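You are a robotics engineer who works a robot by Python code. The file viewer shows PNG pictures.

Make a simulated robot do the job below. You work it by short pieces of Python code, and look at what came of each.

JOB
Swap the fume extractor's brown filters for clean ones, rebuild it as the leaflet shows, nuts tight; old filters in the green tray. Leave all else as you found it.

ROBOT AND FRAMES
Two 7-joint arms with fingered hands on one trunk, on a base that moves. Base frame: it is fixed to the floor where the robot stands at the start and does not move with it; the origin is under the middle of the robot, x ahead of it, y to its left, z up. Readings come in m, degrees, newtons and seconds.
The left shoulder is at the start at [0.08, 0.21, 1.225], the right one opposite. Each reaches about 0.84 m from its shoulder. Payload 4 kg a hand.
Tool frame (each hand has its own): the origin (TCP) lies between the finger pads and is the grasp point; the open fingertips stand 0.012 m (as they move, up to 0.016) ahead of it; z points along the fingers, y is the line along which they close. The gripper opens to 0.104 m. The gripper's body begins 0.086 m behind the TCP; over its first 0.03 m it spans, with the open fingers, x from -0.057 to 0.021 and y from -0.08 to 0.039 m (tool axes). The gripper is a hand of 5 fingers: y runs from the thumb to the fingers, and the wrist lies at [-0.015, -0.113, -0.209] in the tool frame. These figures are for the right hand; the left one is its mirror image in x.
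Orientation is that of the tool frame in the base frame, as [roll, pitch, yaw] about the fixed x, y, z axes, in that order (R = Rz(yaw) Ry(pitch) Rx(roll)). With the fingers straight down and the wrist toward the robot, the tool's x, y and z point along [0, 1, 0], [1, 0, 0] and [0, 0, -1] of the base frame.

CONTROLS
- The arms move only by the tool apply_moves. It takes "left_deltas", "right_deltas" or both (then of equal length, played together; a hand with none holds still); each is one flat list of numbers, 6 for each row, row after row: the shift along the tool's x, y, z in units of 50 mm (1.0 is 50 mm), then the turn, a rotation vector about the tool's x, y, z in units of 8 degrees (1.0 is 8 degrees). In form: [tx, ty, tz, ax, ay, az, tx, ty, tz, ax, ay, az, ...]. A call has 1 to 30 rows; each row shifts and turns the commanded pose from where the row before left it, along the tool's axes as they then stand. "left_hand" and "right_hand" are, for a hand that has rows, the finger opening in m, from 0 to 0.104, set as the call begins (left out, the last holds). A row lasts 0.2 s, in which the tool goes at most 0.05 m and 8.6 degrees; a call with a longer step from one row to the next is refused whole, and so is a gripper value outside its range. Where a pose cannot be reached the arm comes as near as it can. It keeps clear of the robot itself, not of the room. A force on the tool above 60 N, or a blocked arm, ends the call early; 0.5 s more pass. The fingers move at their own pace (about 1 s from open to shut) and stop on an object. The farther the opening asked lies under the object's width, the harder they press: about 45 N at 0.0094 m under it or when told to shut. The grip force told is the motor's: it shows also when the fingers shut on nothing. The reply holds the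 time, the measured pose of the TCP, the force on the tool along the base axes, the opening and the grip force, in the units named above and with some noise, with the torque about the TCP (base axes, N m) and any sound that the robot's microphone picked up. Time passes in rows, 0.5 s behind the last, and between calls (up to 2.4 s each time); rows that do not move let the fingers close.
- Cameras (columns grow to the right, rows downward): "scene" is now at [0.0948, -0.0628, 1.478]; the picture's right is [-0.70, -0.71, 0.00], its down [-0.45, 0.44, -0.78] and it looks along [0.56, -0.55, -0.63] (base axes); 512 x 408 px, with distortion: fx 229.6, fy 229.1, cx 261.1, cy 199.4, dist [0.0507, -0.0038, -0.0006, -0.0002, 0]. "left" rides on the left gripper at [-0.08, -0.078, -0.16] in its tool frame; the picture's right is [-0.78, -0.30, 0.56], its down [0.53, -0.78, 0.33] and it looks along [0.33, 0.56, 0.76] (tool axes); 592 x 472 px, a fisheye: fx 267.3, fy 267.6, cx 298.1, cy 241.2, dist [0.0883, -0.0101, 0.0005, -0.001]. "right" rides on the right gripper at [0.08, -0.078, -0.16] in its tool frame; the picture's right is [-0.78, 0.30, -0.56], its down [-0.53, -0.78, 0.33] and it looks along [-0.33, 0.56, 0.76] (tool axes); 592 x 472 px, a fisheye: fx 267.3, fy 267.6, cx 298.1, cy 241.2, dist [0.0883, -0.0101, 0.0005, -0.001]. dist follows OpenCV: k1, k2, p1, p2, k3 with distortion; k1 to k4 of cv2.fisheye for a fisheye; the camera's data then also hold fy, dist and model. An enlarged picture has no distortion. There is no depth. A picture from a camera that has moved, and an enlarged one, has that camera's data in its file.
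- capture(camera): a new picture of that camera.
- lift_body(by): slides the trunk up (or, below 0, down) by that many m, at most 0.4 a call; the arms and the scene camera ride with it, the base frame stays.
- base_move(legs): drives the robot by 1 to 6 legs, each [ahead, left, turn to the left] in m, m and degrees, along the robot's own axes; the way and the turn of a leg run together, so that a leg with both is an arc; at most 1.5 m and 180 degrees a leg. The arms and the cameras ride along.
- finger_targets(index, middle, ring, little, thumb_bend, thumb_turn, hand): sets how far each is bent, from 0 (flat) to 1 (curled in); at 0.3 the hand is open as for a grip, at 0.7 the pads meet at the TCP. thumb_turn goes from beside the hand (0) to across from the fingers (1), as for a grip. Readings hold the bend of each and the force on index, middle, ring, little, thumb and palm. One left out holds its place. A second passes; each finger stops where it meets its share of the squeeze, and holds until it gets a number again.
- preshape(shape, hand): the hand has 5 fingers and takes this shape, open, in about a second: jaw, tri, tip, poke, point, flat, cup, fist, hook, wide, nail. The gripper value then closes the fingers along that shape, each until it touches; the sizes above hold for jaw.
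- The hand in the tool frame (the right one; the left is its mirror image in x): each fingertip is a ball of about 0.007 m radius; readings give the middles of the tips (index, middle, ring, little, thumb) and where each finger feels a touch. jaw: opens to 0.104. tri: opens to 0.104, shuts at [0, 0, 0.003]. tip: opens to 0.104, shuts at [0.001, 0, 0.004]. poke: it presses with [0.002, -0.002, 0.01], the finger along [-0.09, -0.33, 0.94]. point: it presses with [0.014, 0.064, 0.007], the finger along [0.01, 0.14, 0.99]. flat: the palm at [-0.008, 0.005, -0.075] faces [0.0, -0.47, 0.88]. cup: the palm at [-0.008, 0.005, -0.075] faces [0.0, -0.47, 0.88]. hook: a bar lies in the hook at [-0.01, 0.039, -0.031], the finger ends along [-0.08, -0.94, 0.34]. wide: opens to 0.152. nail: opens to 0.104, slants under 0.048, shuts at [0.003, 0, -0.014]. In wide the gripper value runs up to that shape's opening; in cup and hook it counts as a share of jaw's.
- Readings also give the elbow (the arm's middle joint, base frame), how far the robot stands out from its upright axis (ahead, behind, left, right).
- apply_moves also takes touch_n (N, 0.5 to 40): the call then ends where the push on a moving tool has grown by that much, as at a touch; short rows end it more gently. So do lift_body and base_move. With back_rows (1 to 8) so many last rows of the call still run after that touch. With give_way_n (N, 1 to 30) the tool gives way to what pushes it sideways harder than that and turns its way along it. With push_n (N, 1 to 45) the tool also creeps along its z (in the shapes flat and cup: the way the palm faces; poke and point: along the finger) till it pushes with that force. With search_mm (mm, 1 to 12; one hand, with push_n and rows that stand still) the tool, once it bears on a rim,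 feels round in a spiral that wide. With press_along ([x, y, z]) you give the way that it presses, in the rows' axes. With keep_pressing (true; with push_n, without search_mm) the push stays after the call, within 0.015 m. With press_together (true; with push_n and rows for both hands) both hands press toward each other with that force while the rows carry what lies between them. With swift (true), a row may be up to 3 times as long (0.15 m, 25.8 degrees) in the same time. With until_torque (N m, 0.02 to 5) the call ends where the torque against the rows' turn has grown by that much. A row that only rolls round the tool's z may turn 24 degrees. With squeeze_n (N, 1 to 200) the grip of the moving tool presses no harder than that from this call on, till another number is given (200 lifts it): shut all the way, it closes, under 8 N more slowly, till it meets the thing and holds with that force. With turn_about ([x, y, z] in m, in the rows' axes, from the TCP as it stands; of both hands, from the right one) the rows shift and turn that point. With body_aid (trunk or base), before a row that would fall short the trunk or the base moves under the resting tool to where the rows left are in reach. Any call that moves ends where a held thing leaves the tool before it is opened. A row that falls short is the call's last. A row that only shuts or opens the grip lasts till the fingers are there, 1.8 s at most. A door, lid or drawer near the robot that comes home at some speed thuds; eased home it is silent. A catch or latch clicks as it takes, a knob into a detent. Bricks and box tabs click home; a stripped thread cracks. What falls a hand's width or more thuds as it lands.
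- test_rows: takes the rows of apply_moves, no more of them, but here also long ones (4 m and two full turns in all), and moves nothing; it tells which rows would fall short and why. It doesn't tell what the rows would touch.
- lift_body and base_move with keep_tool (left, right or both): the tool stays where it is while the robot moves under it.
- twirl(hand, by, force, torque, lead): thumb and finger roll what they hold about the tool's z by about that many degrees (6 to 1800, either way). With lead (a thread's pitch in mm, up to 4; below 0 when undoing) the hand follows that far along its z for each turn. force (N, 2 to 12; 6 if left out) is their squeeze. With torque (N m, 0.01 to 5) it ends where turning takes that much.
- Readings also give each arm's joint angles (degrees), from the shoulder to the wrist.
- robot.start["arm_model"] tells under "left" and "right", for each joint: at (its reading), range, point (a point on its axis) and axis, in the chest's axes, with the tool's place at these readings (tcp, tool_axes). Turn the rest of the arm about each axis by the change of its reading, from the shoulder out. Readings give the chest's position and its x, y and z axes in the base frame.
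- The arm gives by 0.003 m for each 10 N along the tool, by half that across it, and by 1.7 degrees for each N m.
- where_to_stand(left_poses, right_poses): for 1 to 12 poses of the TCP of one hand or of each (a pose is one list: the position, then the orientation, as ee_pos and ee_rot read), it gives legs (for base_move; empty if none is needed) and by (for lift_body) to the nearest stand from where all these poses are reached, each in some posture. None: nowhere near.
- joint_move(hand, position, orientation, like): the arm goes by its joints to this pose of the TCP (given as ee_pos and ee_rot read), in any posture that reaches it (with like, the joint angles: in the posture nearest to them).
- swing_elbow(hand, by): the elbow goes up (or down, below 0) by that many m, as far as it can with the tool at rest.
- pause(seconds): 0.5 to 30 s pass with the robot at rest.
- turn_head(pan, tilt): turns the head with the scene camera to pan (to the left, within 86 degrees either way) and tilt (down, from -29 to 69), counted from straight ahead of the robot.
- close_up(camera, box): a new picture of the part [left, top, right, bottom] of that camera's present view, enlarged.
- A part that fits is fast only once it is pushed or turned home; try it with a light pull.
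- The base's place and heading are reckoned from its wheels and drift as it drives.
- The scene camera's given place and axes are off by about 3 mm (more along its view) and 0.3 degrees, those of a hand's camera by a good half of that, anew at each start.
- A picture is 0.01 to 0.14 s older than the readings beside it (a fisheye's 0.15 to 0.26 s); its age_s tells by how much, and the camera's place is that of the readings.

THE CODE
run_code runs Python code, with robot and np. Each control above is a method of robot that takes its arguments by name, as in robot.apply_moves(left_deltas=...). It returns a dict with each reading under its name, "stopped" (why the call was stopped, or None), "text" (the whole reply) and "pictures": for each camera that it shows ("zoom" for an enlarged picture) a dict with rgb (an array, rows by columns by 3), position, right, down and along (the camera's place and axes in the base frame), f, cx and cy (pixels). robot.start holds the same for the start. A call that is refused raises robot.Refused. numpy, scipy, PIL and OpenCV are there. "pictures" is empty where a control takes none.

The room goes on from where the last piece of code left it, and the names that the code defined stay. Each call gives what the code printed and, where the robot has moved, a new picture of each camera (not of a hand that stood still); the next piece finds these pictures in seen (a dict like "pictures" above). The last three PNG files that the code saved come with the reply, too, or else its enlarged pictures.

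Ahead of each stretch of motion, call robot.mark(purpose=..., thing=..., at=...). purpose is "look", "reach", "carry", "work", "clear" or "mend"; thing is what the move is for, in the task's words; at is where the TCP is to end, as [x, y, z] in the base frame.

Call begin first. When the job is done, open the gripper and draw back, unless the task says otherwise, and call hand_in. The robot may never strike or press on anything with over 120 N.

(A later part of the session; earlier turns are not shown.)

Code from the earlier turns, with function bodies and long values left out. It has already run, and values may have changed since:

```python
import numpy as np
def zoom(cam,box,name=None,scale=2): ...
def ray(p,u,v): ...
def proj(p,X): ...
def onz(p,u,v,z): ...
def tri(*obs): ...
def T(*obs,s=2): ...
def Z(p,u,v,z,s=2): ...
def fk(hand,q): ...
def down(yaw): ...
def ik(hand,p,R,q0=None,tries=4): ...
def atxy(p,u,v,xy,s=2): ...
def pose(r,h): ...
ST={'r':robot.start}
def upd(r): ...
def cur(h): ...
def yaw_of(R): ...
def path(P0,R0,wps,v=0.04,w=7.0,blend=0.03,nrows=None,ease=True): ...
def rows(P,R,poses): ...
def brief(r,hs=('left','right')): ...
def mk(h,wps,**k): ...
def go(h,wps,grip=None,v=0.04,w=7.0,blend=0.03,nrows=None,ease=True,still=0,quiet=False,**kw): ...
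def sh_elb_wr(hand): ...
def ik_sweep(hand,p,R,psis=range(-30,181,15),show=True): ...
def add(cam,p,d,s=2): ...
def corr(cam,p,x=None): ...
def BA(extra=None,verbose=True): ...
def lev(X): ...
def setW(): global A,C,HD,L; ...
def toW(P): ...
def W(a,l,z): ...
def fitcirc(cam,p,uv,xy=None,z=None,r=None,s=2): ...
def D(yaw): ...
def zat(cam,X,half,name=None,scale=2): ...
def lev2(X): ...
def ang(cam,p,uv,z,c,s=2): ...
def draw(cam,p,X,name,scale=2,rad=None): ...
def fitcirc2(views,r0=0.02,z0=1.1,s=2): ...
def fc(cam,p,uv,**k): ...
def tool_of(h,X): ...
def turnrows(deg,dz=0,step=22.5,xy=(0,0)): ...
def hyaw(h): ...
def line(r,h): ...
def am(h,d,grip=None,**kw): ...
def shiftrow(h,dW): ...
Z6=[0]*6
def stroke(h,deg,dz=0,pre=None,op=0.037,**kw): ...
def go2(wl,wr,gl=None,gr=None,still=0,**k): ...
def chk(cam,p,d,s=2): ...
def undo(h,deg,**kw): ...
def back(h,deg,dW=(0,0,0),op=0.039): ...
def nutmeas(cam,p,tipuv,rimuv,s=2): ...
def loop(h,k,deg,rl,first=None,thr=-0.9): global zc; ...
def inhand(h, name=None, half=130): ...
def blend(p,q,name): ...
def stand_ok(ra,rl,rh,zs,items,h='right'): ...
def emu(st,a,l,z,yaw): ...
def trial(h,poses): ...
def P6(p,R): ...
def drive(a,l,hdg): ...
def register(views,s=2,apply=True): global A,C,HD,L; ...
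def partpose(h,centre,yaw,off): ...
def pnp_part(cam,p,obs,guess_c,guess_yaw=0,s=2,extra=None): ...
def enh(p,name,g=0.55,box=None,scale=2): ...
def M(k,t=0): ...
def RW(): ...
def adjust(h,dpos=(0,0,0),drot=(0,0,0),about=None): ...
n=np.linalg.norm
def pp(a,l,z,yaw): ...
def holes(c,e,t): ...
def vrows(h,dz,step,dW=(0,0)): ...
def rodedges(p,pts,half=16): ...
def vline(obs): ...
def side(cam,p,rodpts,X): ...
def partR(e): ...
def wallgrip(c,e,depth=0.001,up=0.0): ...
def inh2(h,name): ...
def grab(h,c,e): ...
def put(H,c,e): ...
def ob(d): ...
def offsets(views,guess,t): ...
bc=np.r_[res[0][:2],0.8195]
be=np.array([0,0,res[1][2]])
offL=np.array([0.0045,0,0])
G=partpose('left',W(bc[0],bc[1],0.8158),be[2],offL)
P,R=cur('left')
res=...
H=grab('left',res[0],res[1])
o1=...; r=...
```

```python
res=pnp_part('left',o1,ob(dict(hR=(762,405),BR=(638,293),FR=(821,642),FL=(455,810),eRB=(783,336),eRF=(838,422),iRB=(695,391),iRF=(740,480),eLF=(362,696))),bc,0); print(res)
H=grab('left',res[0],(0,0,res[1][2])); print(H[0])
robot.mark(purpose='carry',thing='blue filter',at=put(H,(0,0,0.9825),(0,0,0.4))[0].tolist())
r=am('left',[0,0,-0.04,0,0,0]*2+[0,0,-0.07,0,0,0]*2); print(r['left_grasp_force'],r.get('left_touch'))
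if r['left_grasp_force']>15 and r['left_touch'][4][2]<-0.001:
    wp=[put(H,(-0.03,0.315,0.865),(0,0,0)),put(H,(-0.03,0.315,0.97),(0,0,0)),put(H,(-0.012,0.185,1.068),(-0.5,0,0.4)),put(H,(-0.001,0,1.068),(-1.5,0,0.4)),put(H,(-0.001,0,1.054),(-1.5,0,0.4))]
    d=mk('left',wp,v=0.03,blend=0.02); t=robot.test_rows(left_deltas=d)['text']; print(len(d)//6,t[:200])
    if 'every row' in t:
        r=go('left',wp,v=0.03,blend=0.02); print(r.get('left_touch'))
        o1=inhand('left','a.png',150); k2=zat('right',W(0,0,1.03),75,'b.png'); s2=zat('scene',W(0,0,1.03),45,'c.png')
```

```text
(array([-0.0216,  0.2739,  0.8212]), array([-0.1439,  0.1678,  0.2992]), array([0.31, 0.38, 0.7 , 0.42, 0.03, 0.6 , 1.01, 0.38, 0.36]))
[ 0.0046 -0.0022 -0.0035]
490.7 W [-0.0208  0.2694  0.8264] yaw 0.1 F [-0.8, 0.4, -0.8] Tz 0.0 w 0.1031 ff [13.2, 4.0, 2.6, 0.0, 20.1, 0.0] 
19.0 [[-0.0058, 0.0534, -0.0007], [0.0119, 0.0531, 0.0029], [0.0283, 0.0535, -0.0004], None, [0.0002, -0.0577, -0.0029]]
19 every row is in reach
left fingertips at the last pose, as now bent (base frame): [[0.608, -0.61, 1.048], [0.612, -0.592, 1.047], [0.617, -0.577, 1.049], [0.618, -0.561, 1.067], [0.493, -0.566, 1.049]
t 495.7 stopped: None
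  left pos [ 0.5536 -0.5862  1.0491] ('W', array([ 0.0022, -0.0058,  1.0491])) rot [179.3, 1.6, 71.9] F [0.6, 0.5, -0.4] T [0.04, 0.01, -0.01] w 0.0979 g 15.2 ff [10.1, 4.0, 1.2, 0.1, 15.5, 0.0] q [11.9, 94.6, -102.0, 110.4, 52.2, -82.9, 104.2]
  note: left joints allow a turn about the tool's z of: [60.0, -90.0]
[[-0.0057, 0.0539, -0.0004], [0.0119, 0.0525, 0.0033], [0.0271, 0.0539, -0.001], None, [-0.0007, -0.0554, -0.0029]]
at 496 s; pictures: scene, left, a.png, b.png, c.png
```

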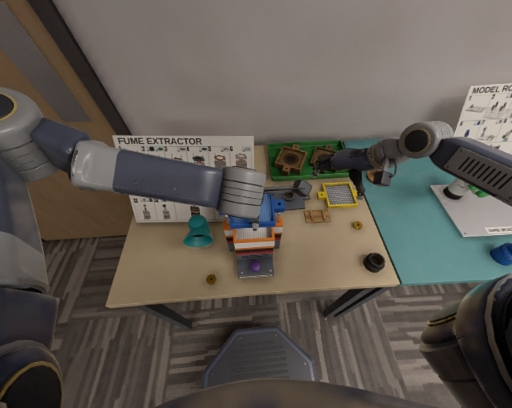

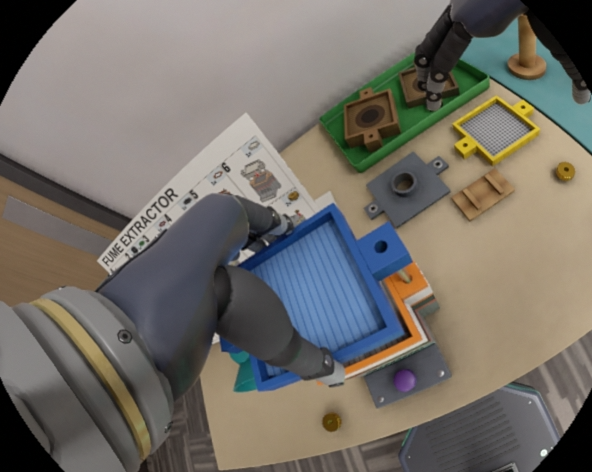

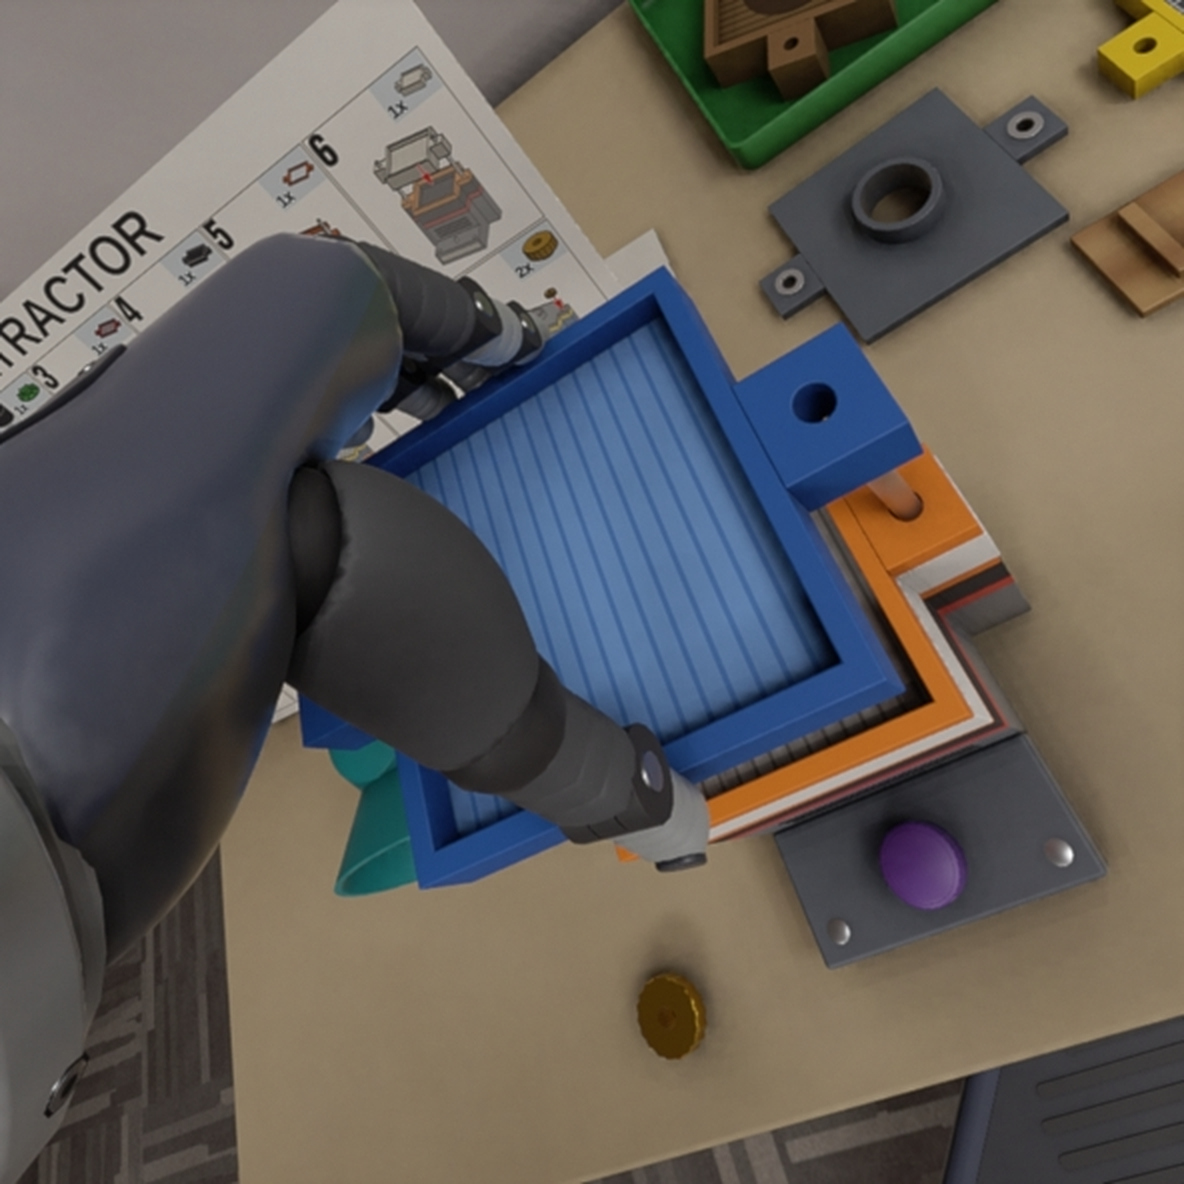

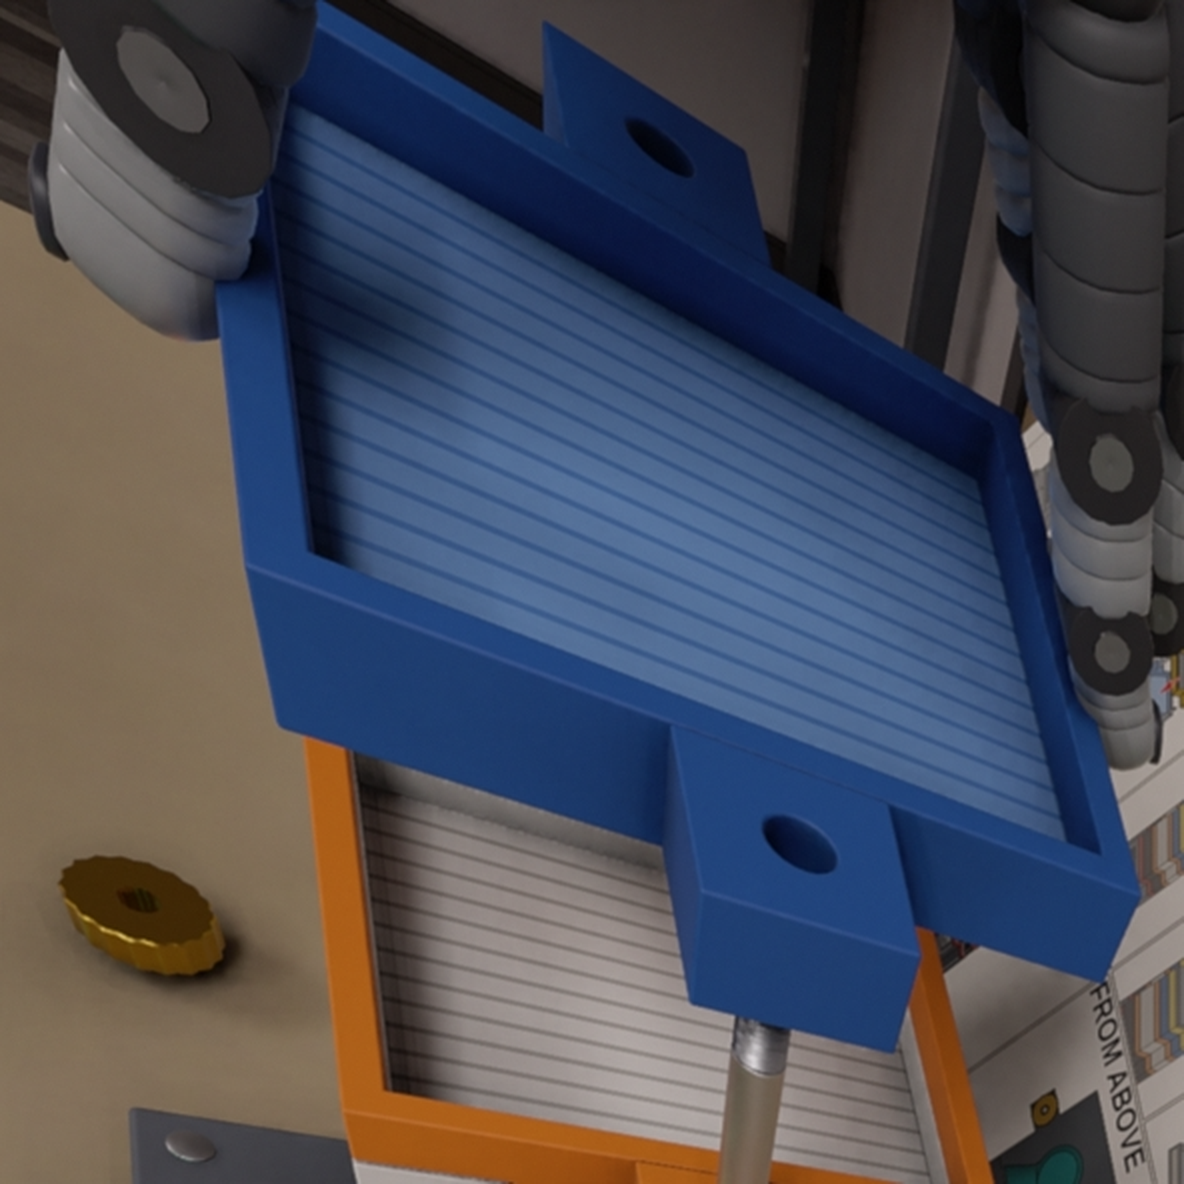

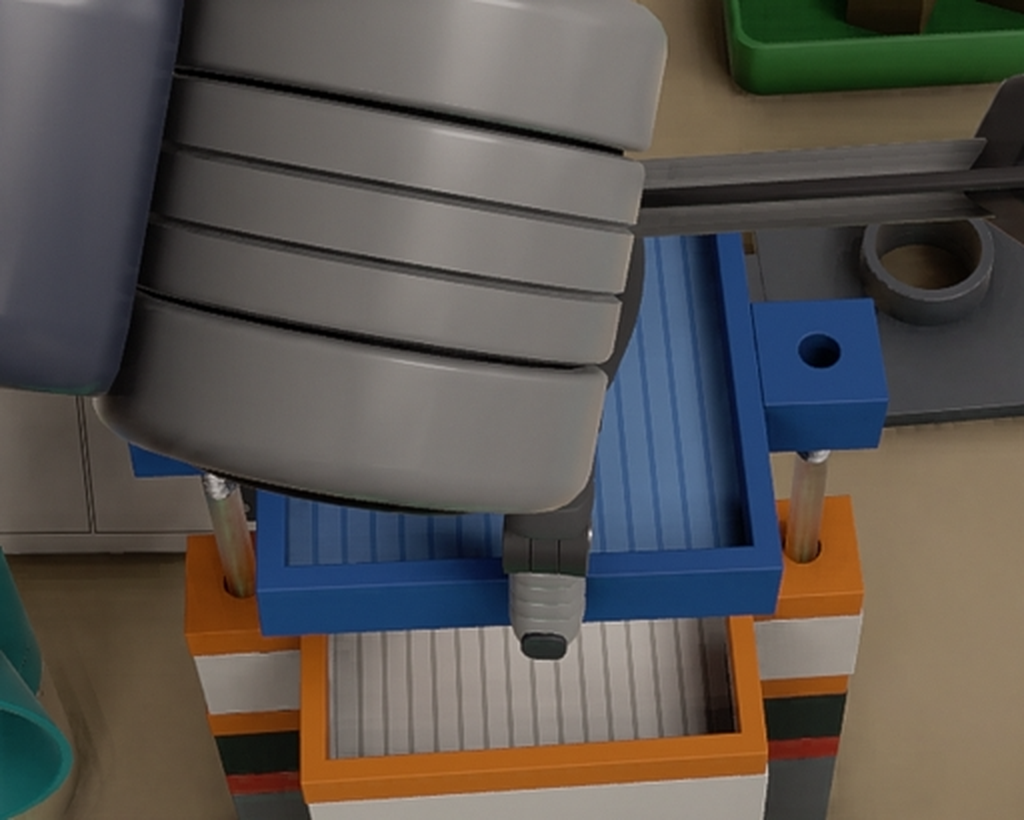

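```python
def side(cam,p,rodpts,X):
    q=corr(cam,p); (o,d1),(o,d2)=[ray(q,(u+.5)/2-.5,(v+.5)/2-.5) for u,v in rodpts]
    if rodpts[0]==rodpts[1]: d2=np.array([0,0,1.])
    nn=np.cross(d1,d2); nn/=n(nn); nW=np.array([nn[:2]@A,nn[:2]@L,nn[2]])
    return nW,((o-X)@nn)*1000
T_=0.0195
x=offsets([('left',o1,dict(hR=(814,402),BR=(665,266),FR=(884,681),FL=(419,888),eRB=(840,323),eRF=(907,423),iRB=(735,385),iRF=(788,489),eLF=(302,747)),dict(hR=[(890,486),(890,486)])),
('right',k2,dict(FR=(248,568),FR_=(278,724),BR=(1138,893),BR_=(1105,980),BL=(1014,414),hL=(659,147),hR=(800,844),eLF=(544,21),eLB=(746,151),eRF=(703,891),eRB=(919,956),iRF=(670,725),iRB=(888,803),eRF_=(692,1002),eRB_=(894,1052)),dict(hR=[(760,1045),(760,1045)])),
('scene',s2,dict(hR=(819,351),FL=(257,593),FR=(781,569),FL_=(261,635),FR_=(776,613),eRF=(887,400),eRB=(872,298),iRF=(765,406),iRB=(752,303),eRF_=(879,447),eLF_=(133,477)),dict(hL=[(219,490),(219,490)],hR=[(812,470),(812,470)]))],(0,0,1.052),0.0195)
```

```text
left [   0.2    0.2 1051.2] [2.99 1.01 0.71] res 1.09
    hR [ 0.16 -0.99] 1.68
right [  -0.5    3.1 1049.3] [2.78 0.04 0.65] res 0.73
    hR [ 0.98 -0.22] -1.23
scene [   1.     0.9 1050.5] [2.51 0.26 0.65] res 0.65
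    hL [ 0.22 -0.98] 0.75
    hR [-0.21 -0.98] 2.4
move a,l (mm), yaw [-3.69 -2.03  1.62] res [ 0.    0.05 -0.02 -0.05]
at 496 s; pictures: none, as the robot has not moved
```

```python
P1,R1=adjust('left',(-0.0017,-0.0017,0.0),(-3.0,-0.3,-0.1),about=(0,0,1.031))
print(toW(P1))
r=am('left',mk('left',[(P1,R1)],v=0.003,w=2,ease=False)); print(r['left_grasp_force'],r['left_touch'])
o1=inhand('left','a.png',150); k2=zat('right',W(0,0,1.03),75,'b.png'); s2=zat('scene',W(0,0,1.03),45,'c.png')
```

```text
[ 0.0004 -0.0066  1.0494]
496.6 W [-0.0004 -0.0056  1.0504] yaw 0.1 F [0.8, 0.9, -0.6] Tz -0.02 w 0.0979 ff [12.2, 4.8, 2.0, 0.0, 19.4, 0.1] 
16.3 [[-0.0051, 0.0539, 0.0002], [0.0106, 0.054, 0.0033], [0.0268, 0.0547, -0.0014], None, [-0.0006, -0.056, -0.0024]]
at 497 s; pictures: scene, a.png, b.png, c.png
```

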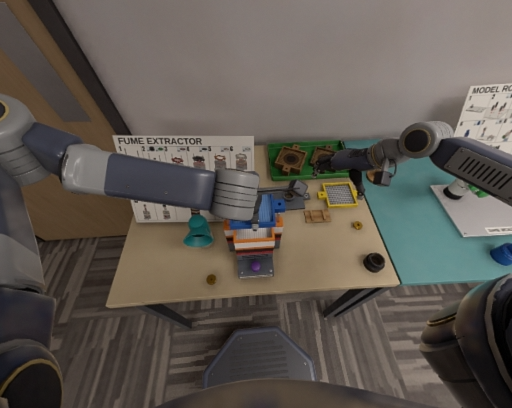

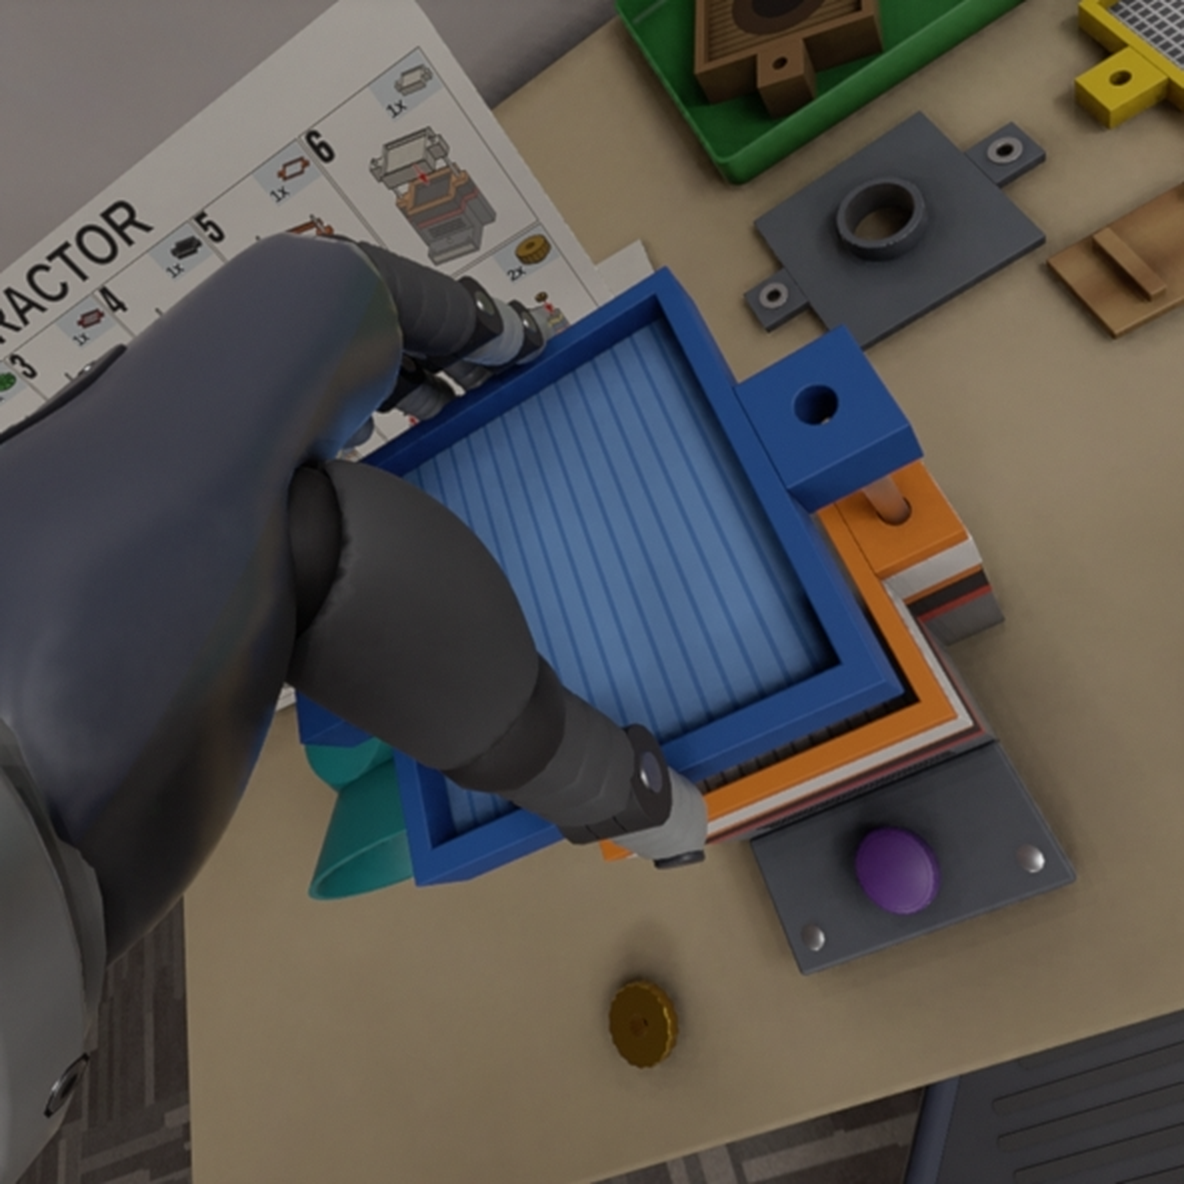

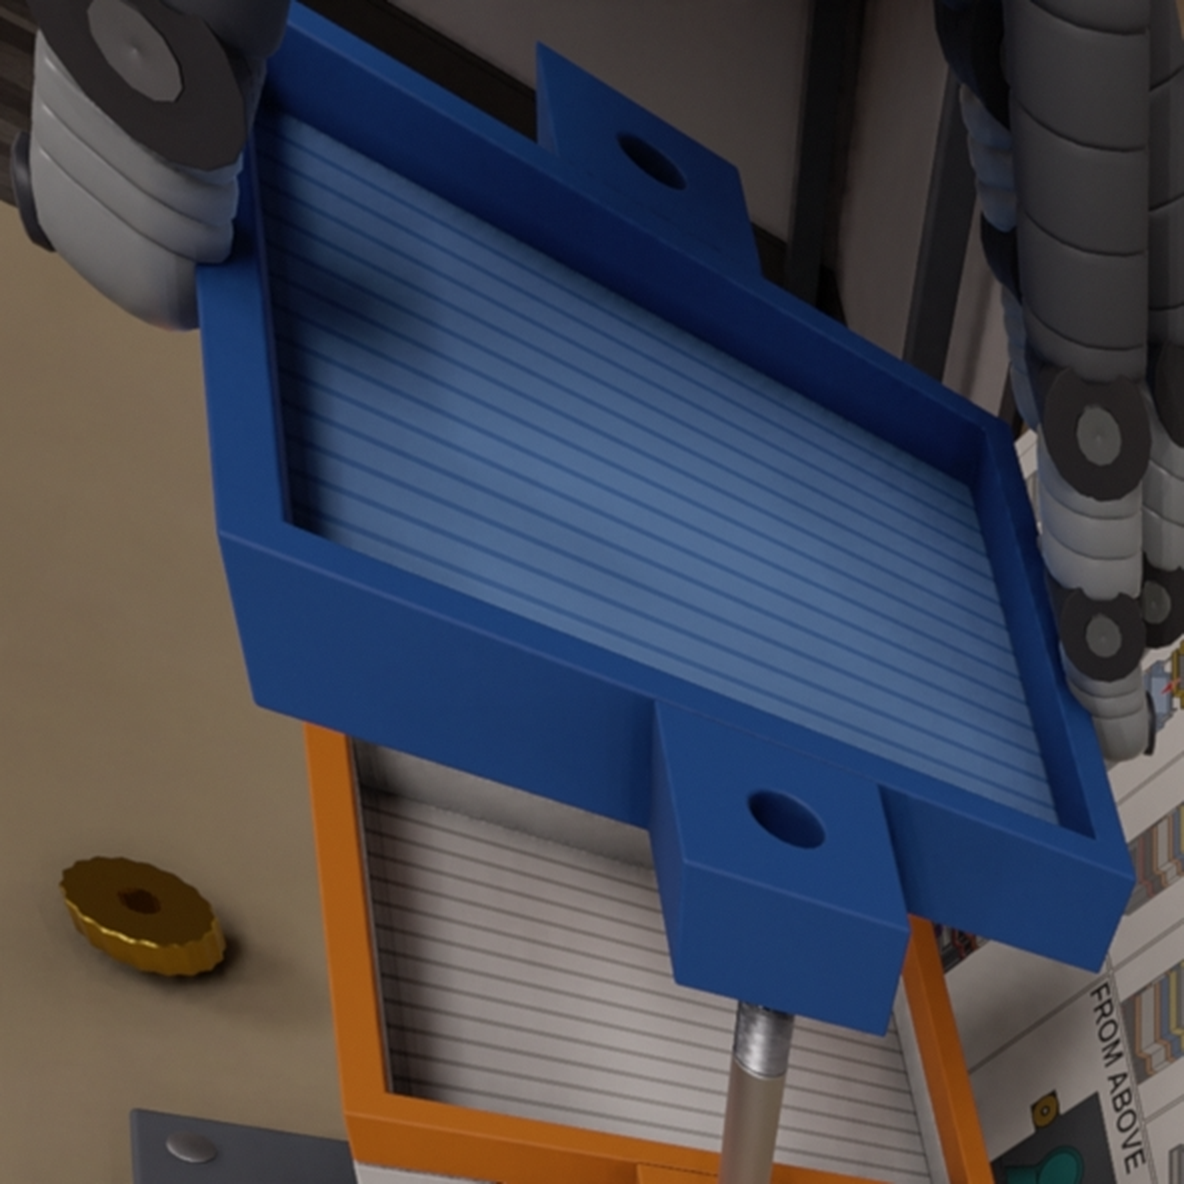

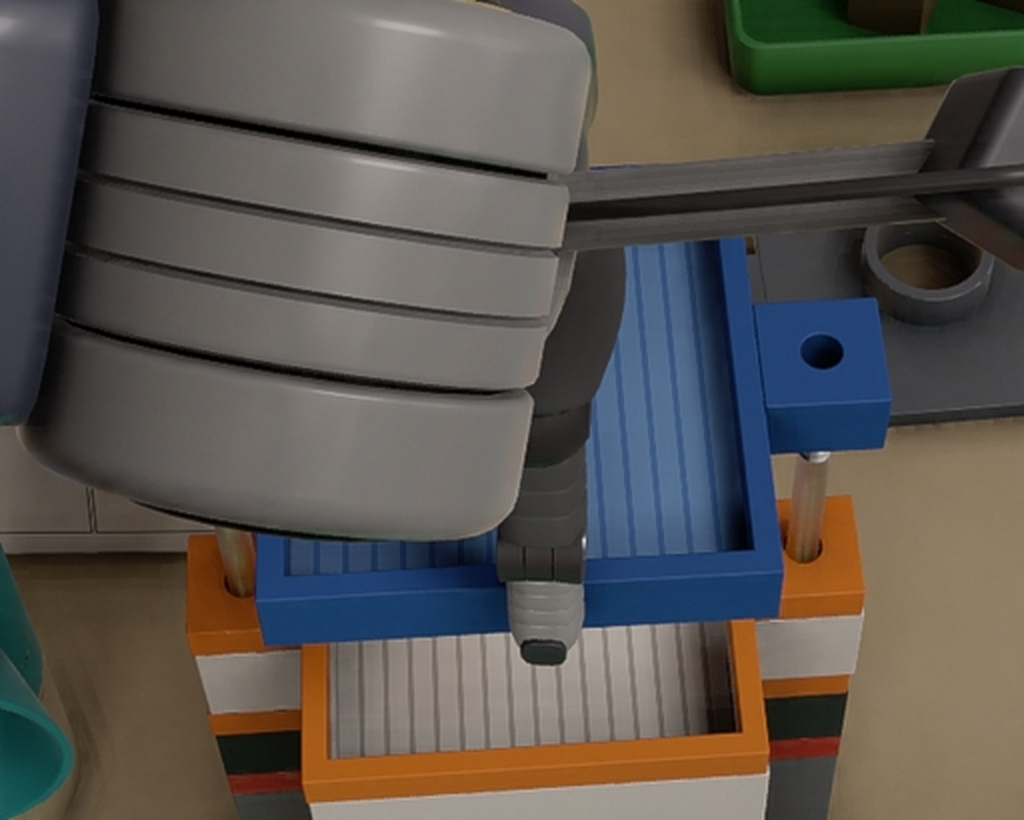

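```python
x=offsets([('left',o1,dict(hR=(815,404),BR=(666,267),FR=(884,681),FL=(417,885),eRB=(841,325),eRF=(908,425),iRB=(736,386),iRF=(789,490),eLF=(301,744)),dict(hR=[(883,494),(883,494)])),
('right',k2,dict(FR=(221,537),FR_=(256,704),BR=(1133,879),BR_=(1099,970),BL=(1009,424),hL=(651,161),hR=(787,818),eLF=(539,42),eLB=(736,169),eRF=(687,861),eRB=(909,932),iRF=(655,699),iRB=(877,783),eRF_=(676,982),eRB_=(884,1036)),dict(hR=[(762,1045),(762,1045)])),
('scene',s2,dict(hR=(822,351),FL=(255,601),FR=(783,572),FL_=(265,646),FR_=(779,617),eRF=(891,399),eRB=(876,297),iRF=(767,406),iRB=(755,303),eRF_=(884,447)),dict(hL=[(234,550),(234,550)],hR=[(813,470),(813,470)]))],(0,0,1.052),0.0195)
```

```text
left [  -1.1    1.3 1050.6] [0.77 0.65 0.37] res 1.05
    hR [ 0.05 -1.  ] 1.53
right [  -2.     3.6 1049.3] [ 0.63 -0.05  0.21] res 0.55
    hR [ 0.98 -0.22] 0.81
scene [  -0.1    0.8 1049.8] [-0.23  0.44  0.04] res 0.54
    hL [ 0.22 -0.98] -0.04
    hR [-0.21 -0.98] 1.05
move a,l (mm), yaw [-2.82 -1.35  2.82] res [ 0.   -0.16  0.04  0.15]
at 497 s; pictures: none, as the robot has not moved
```

```python
P1,R1=adjust('left',(0.0002,-0.0009,-0.001),(-0.6,-0.2,0.3),about=(0,0,1.030))
d=mk('left',[(P1,R1)],v=0.003,w=2,ease=False)
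v=R1.T@np.array([0,0,-0.002])/0.05
r=am('left',d+(list(v)+[0,0,0])*7,touch_n=1.8); print(r['left_grasp_force'],r.get('left_touch'),r['left_ft_torque'])
o1=inhand('left','a.png',150); k2=zat('right',W(0,0,1.03),75,'b.png'); s2=zat('scene',W(0,0,1.03),45,'c.png')
```

```text
498.7 W [-0.001  -0.0059  1.0351] yaw 0.3 F [-0.2, -0.7, -1.3] Tz -0.01 w 0.1033 ff [10.8, 5.0, 1.9, 0.1, 17.7, 0.1] 
19.2 [[-0.0072, 0.0539, 0.0023], [0.0113, 0.0539, 0.0043], [0.0267, 0.0539, -0.0004], None, [0.0002, -0.0553, -0.0019]] [-0.01, 0.0, -0.01]
at 499 s; pictures: scene, left, a.png, b.png, c.png
```

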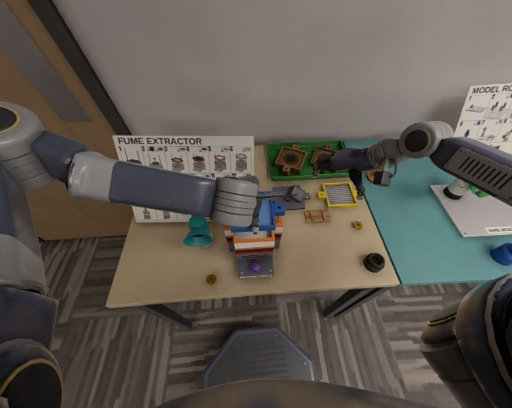

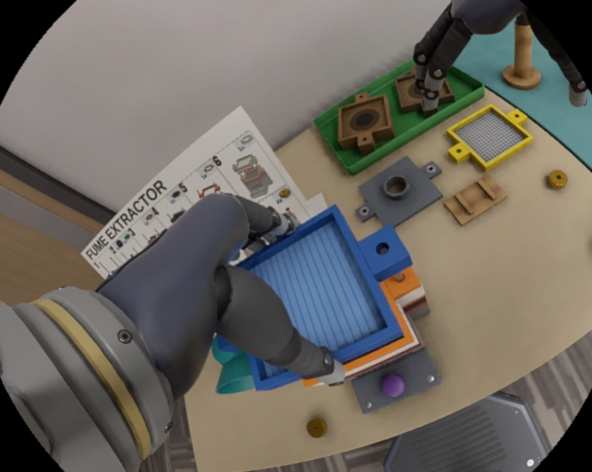

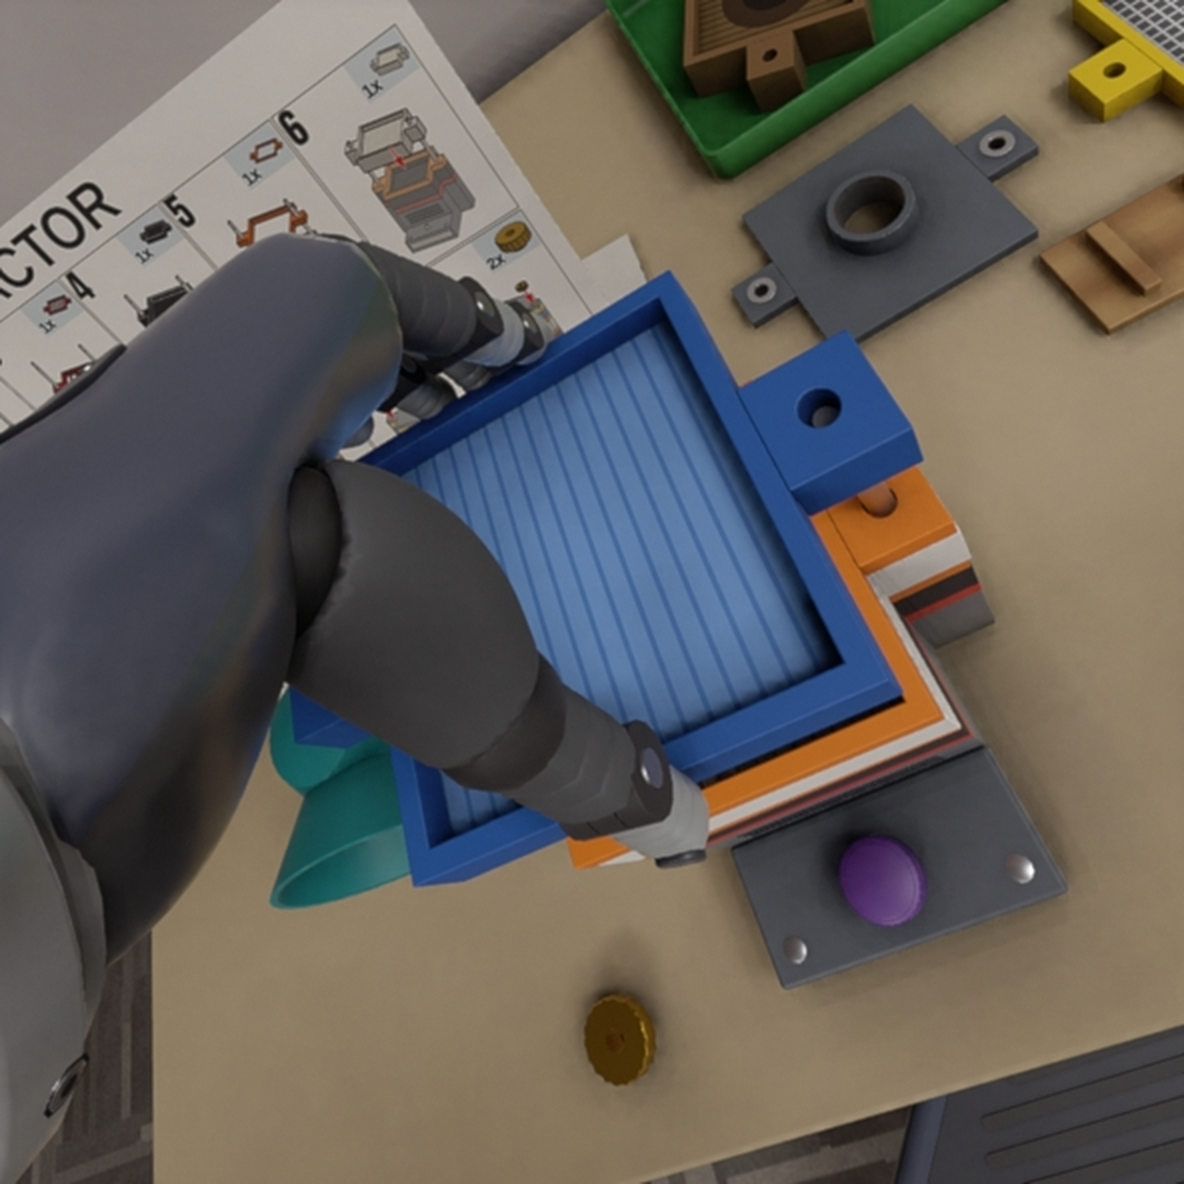

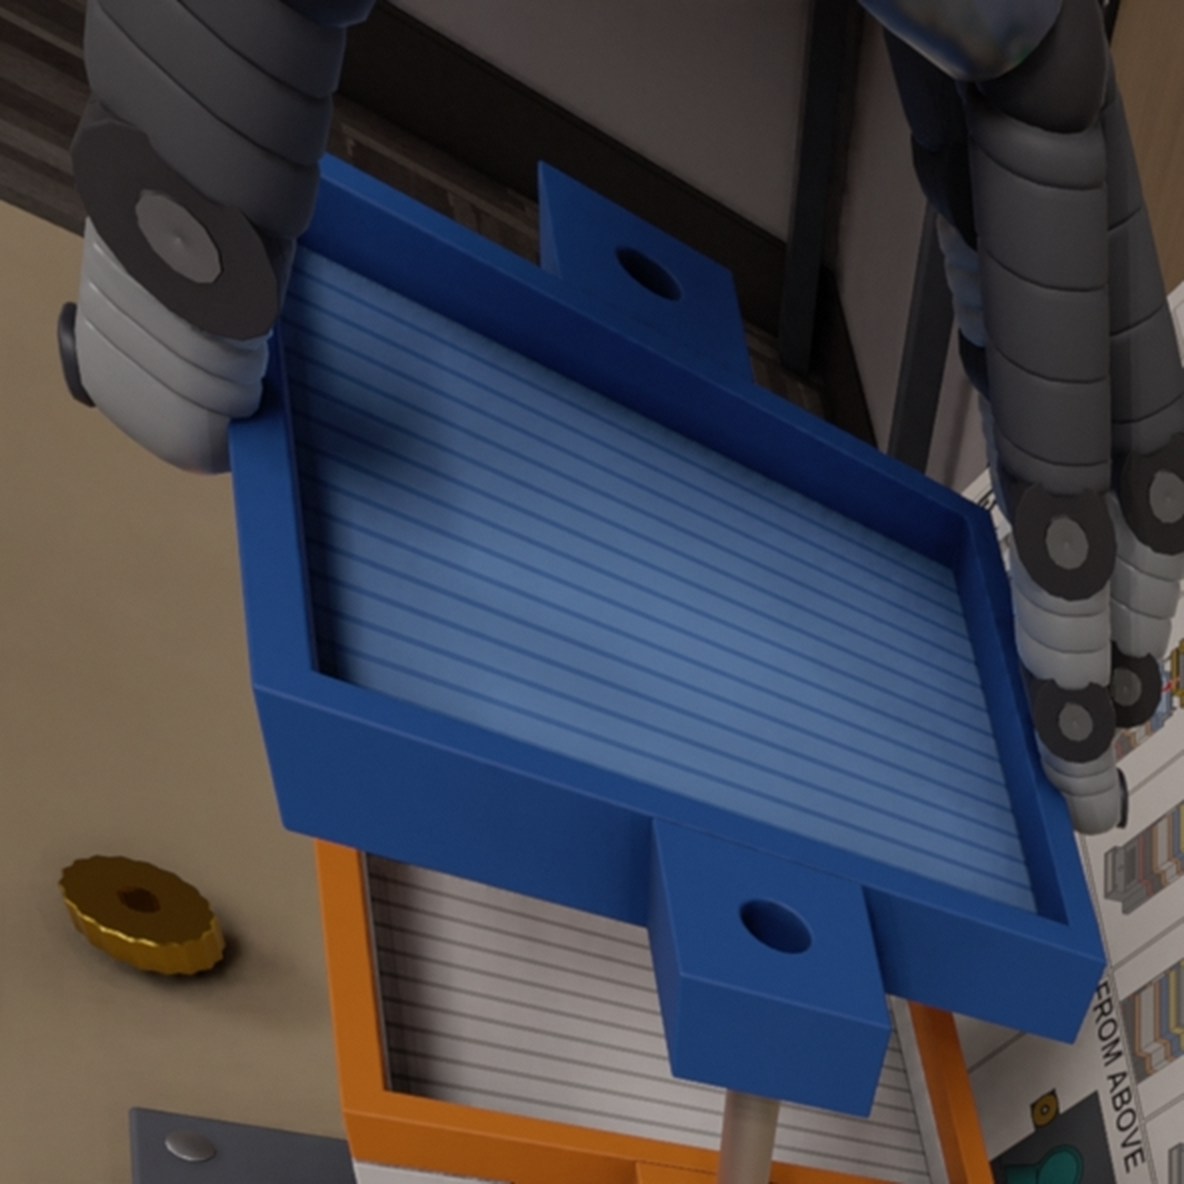

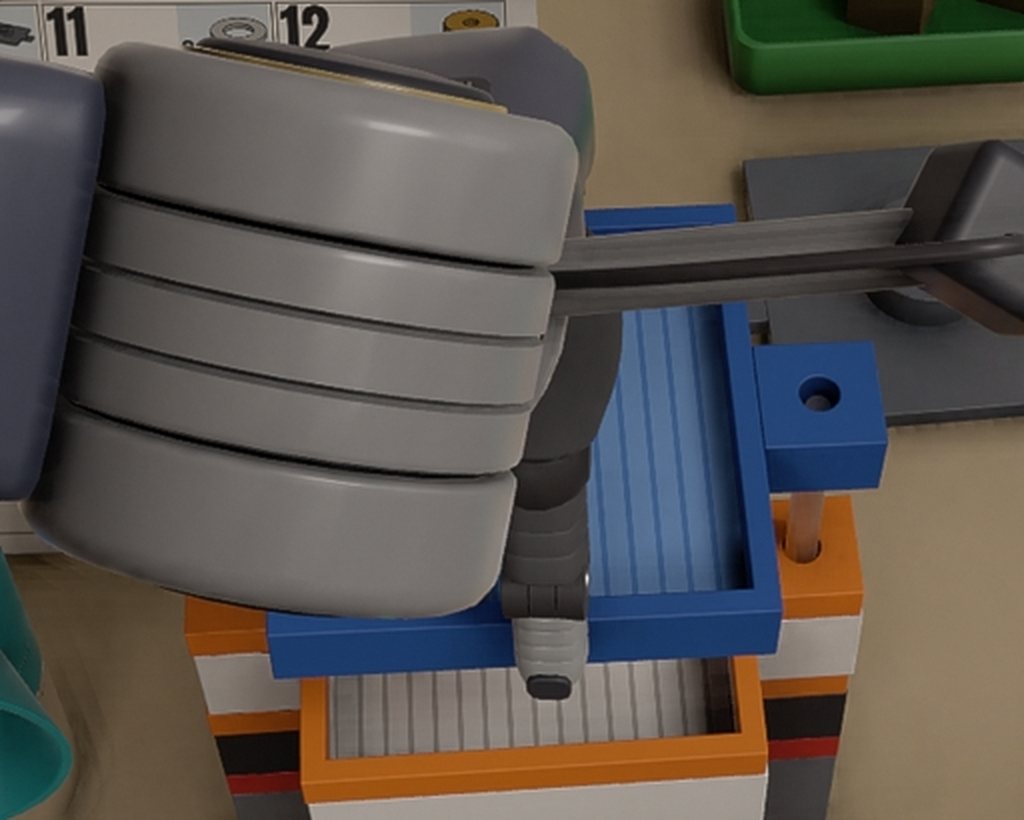

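```python
r=am('left',vrows('left',-0.060,0.005,(0.0004,0)),touch_n=4); print(r['left_grasp_force'],r.get('left_touch'),r['left_ft_torque'])
k2=zat('right',W(0,0,0.98),75,'b.png'); y1=zat('scene',W(0.19,-0.33,0.81),40,'c.png'); y2=zat('left',W(0.19,-0.33,0.81),45,'a.png')
```

```text
501.6 W [ 0.0011 -0.0073  0.9844] yaw 0.1 F [0.9, -0.4, 0.3] Tz -0.01 w 0.1025 ff [10.5, 6.3, 1.5, 0.0, 17.8, 0.0] ["stopped in row 12 (left hand): the force on the tool changed by as much as was asked; the commanded pose now lies on the row's line, as far along as the tool got"]
17.6 [[-0.0059, 0.0537, 0.0018], [0.0104, 0.0538, 0.0047], [0.0266, 0.0538, -0.0002], None, [0.0, -0.0558, -0.0014]] [-0.03, 0.01, -0.01]
at 502 s; pictures: scene, left, b.png, c.png, a.png
```

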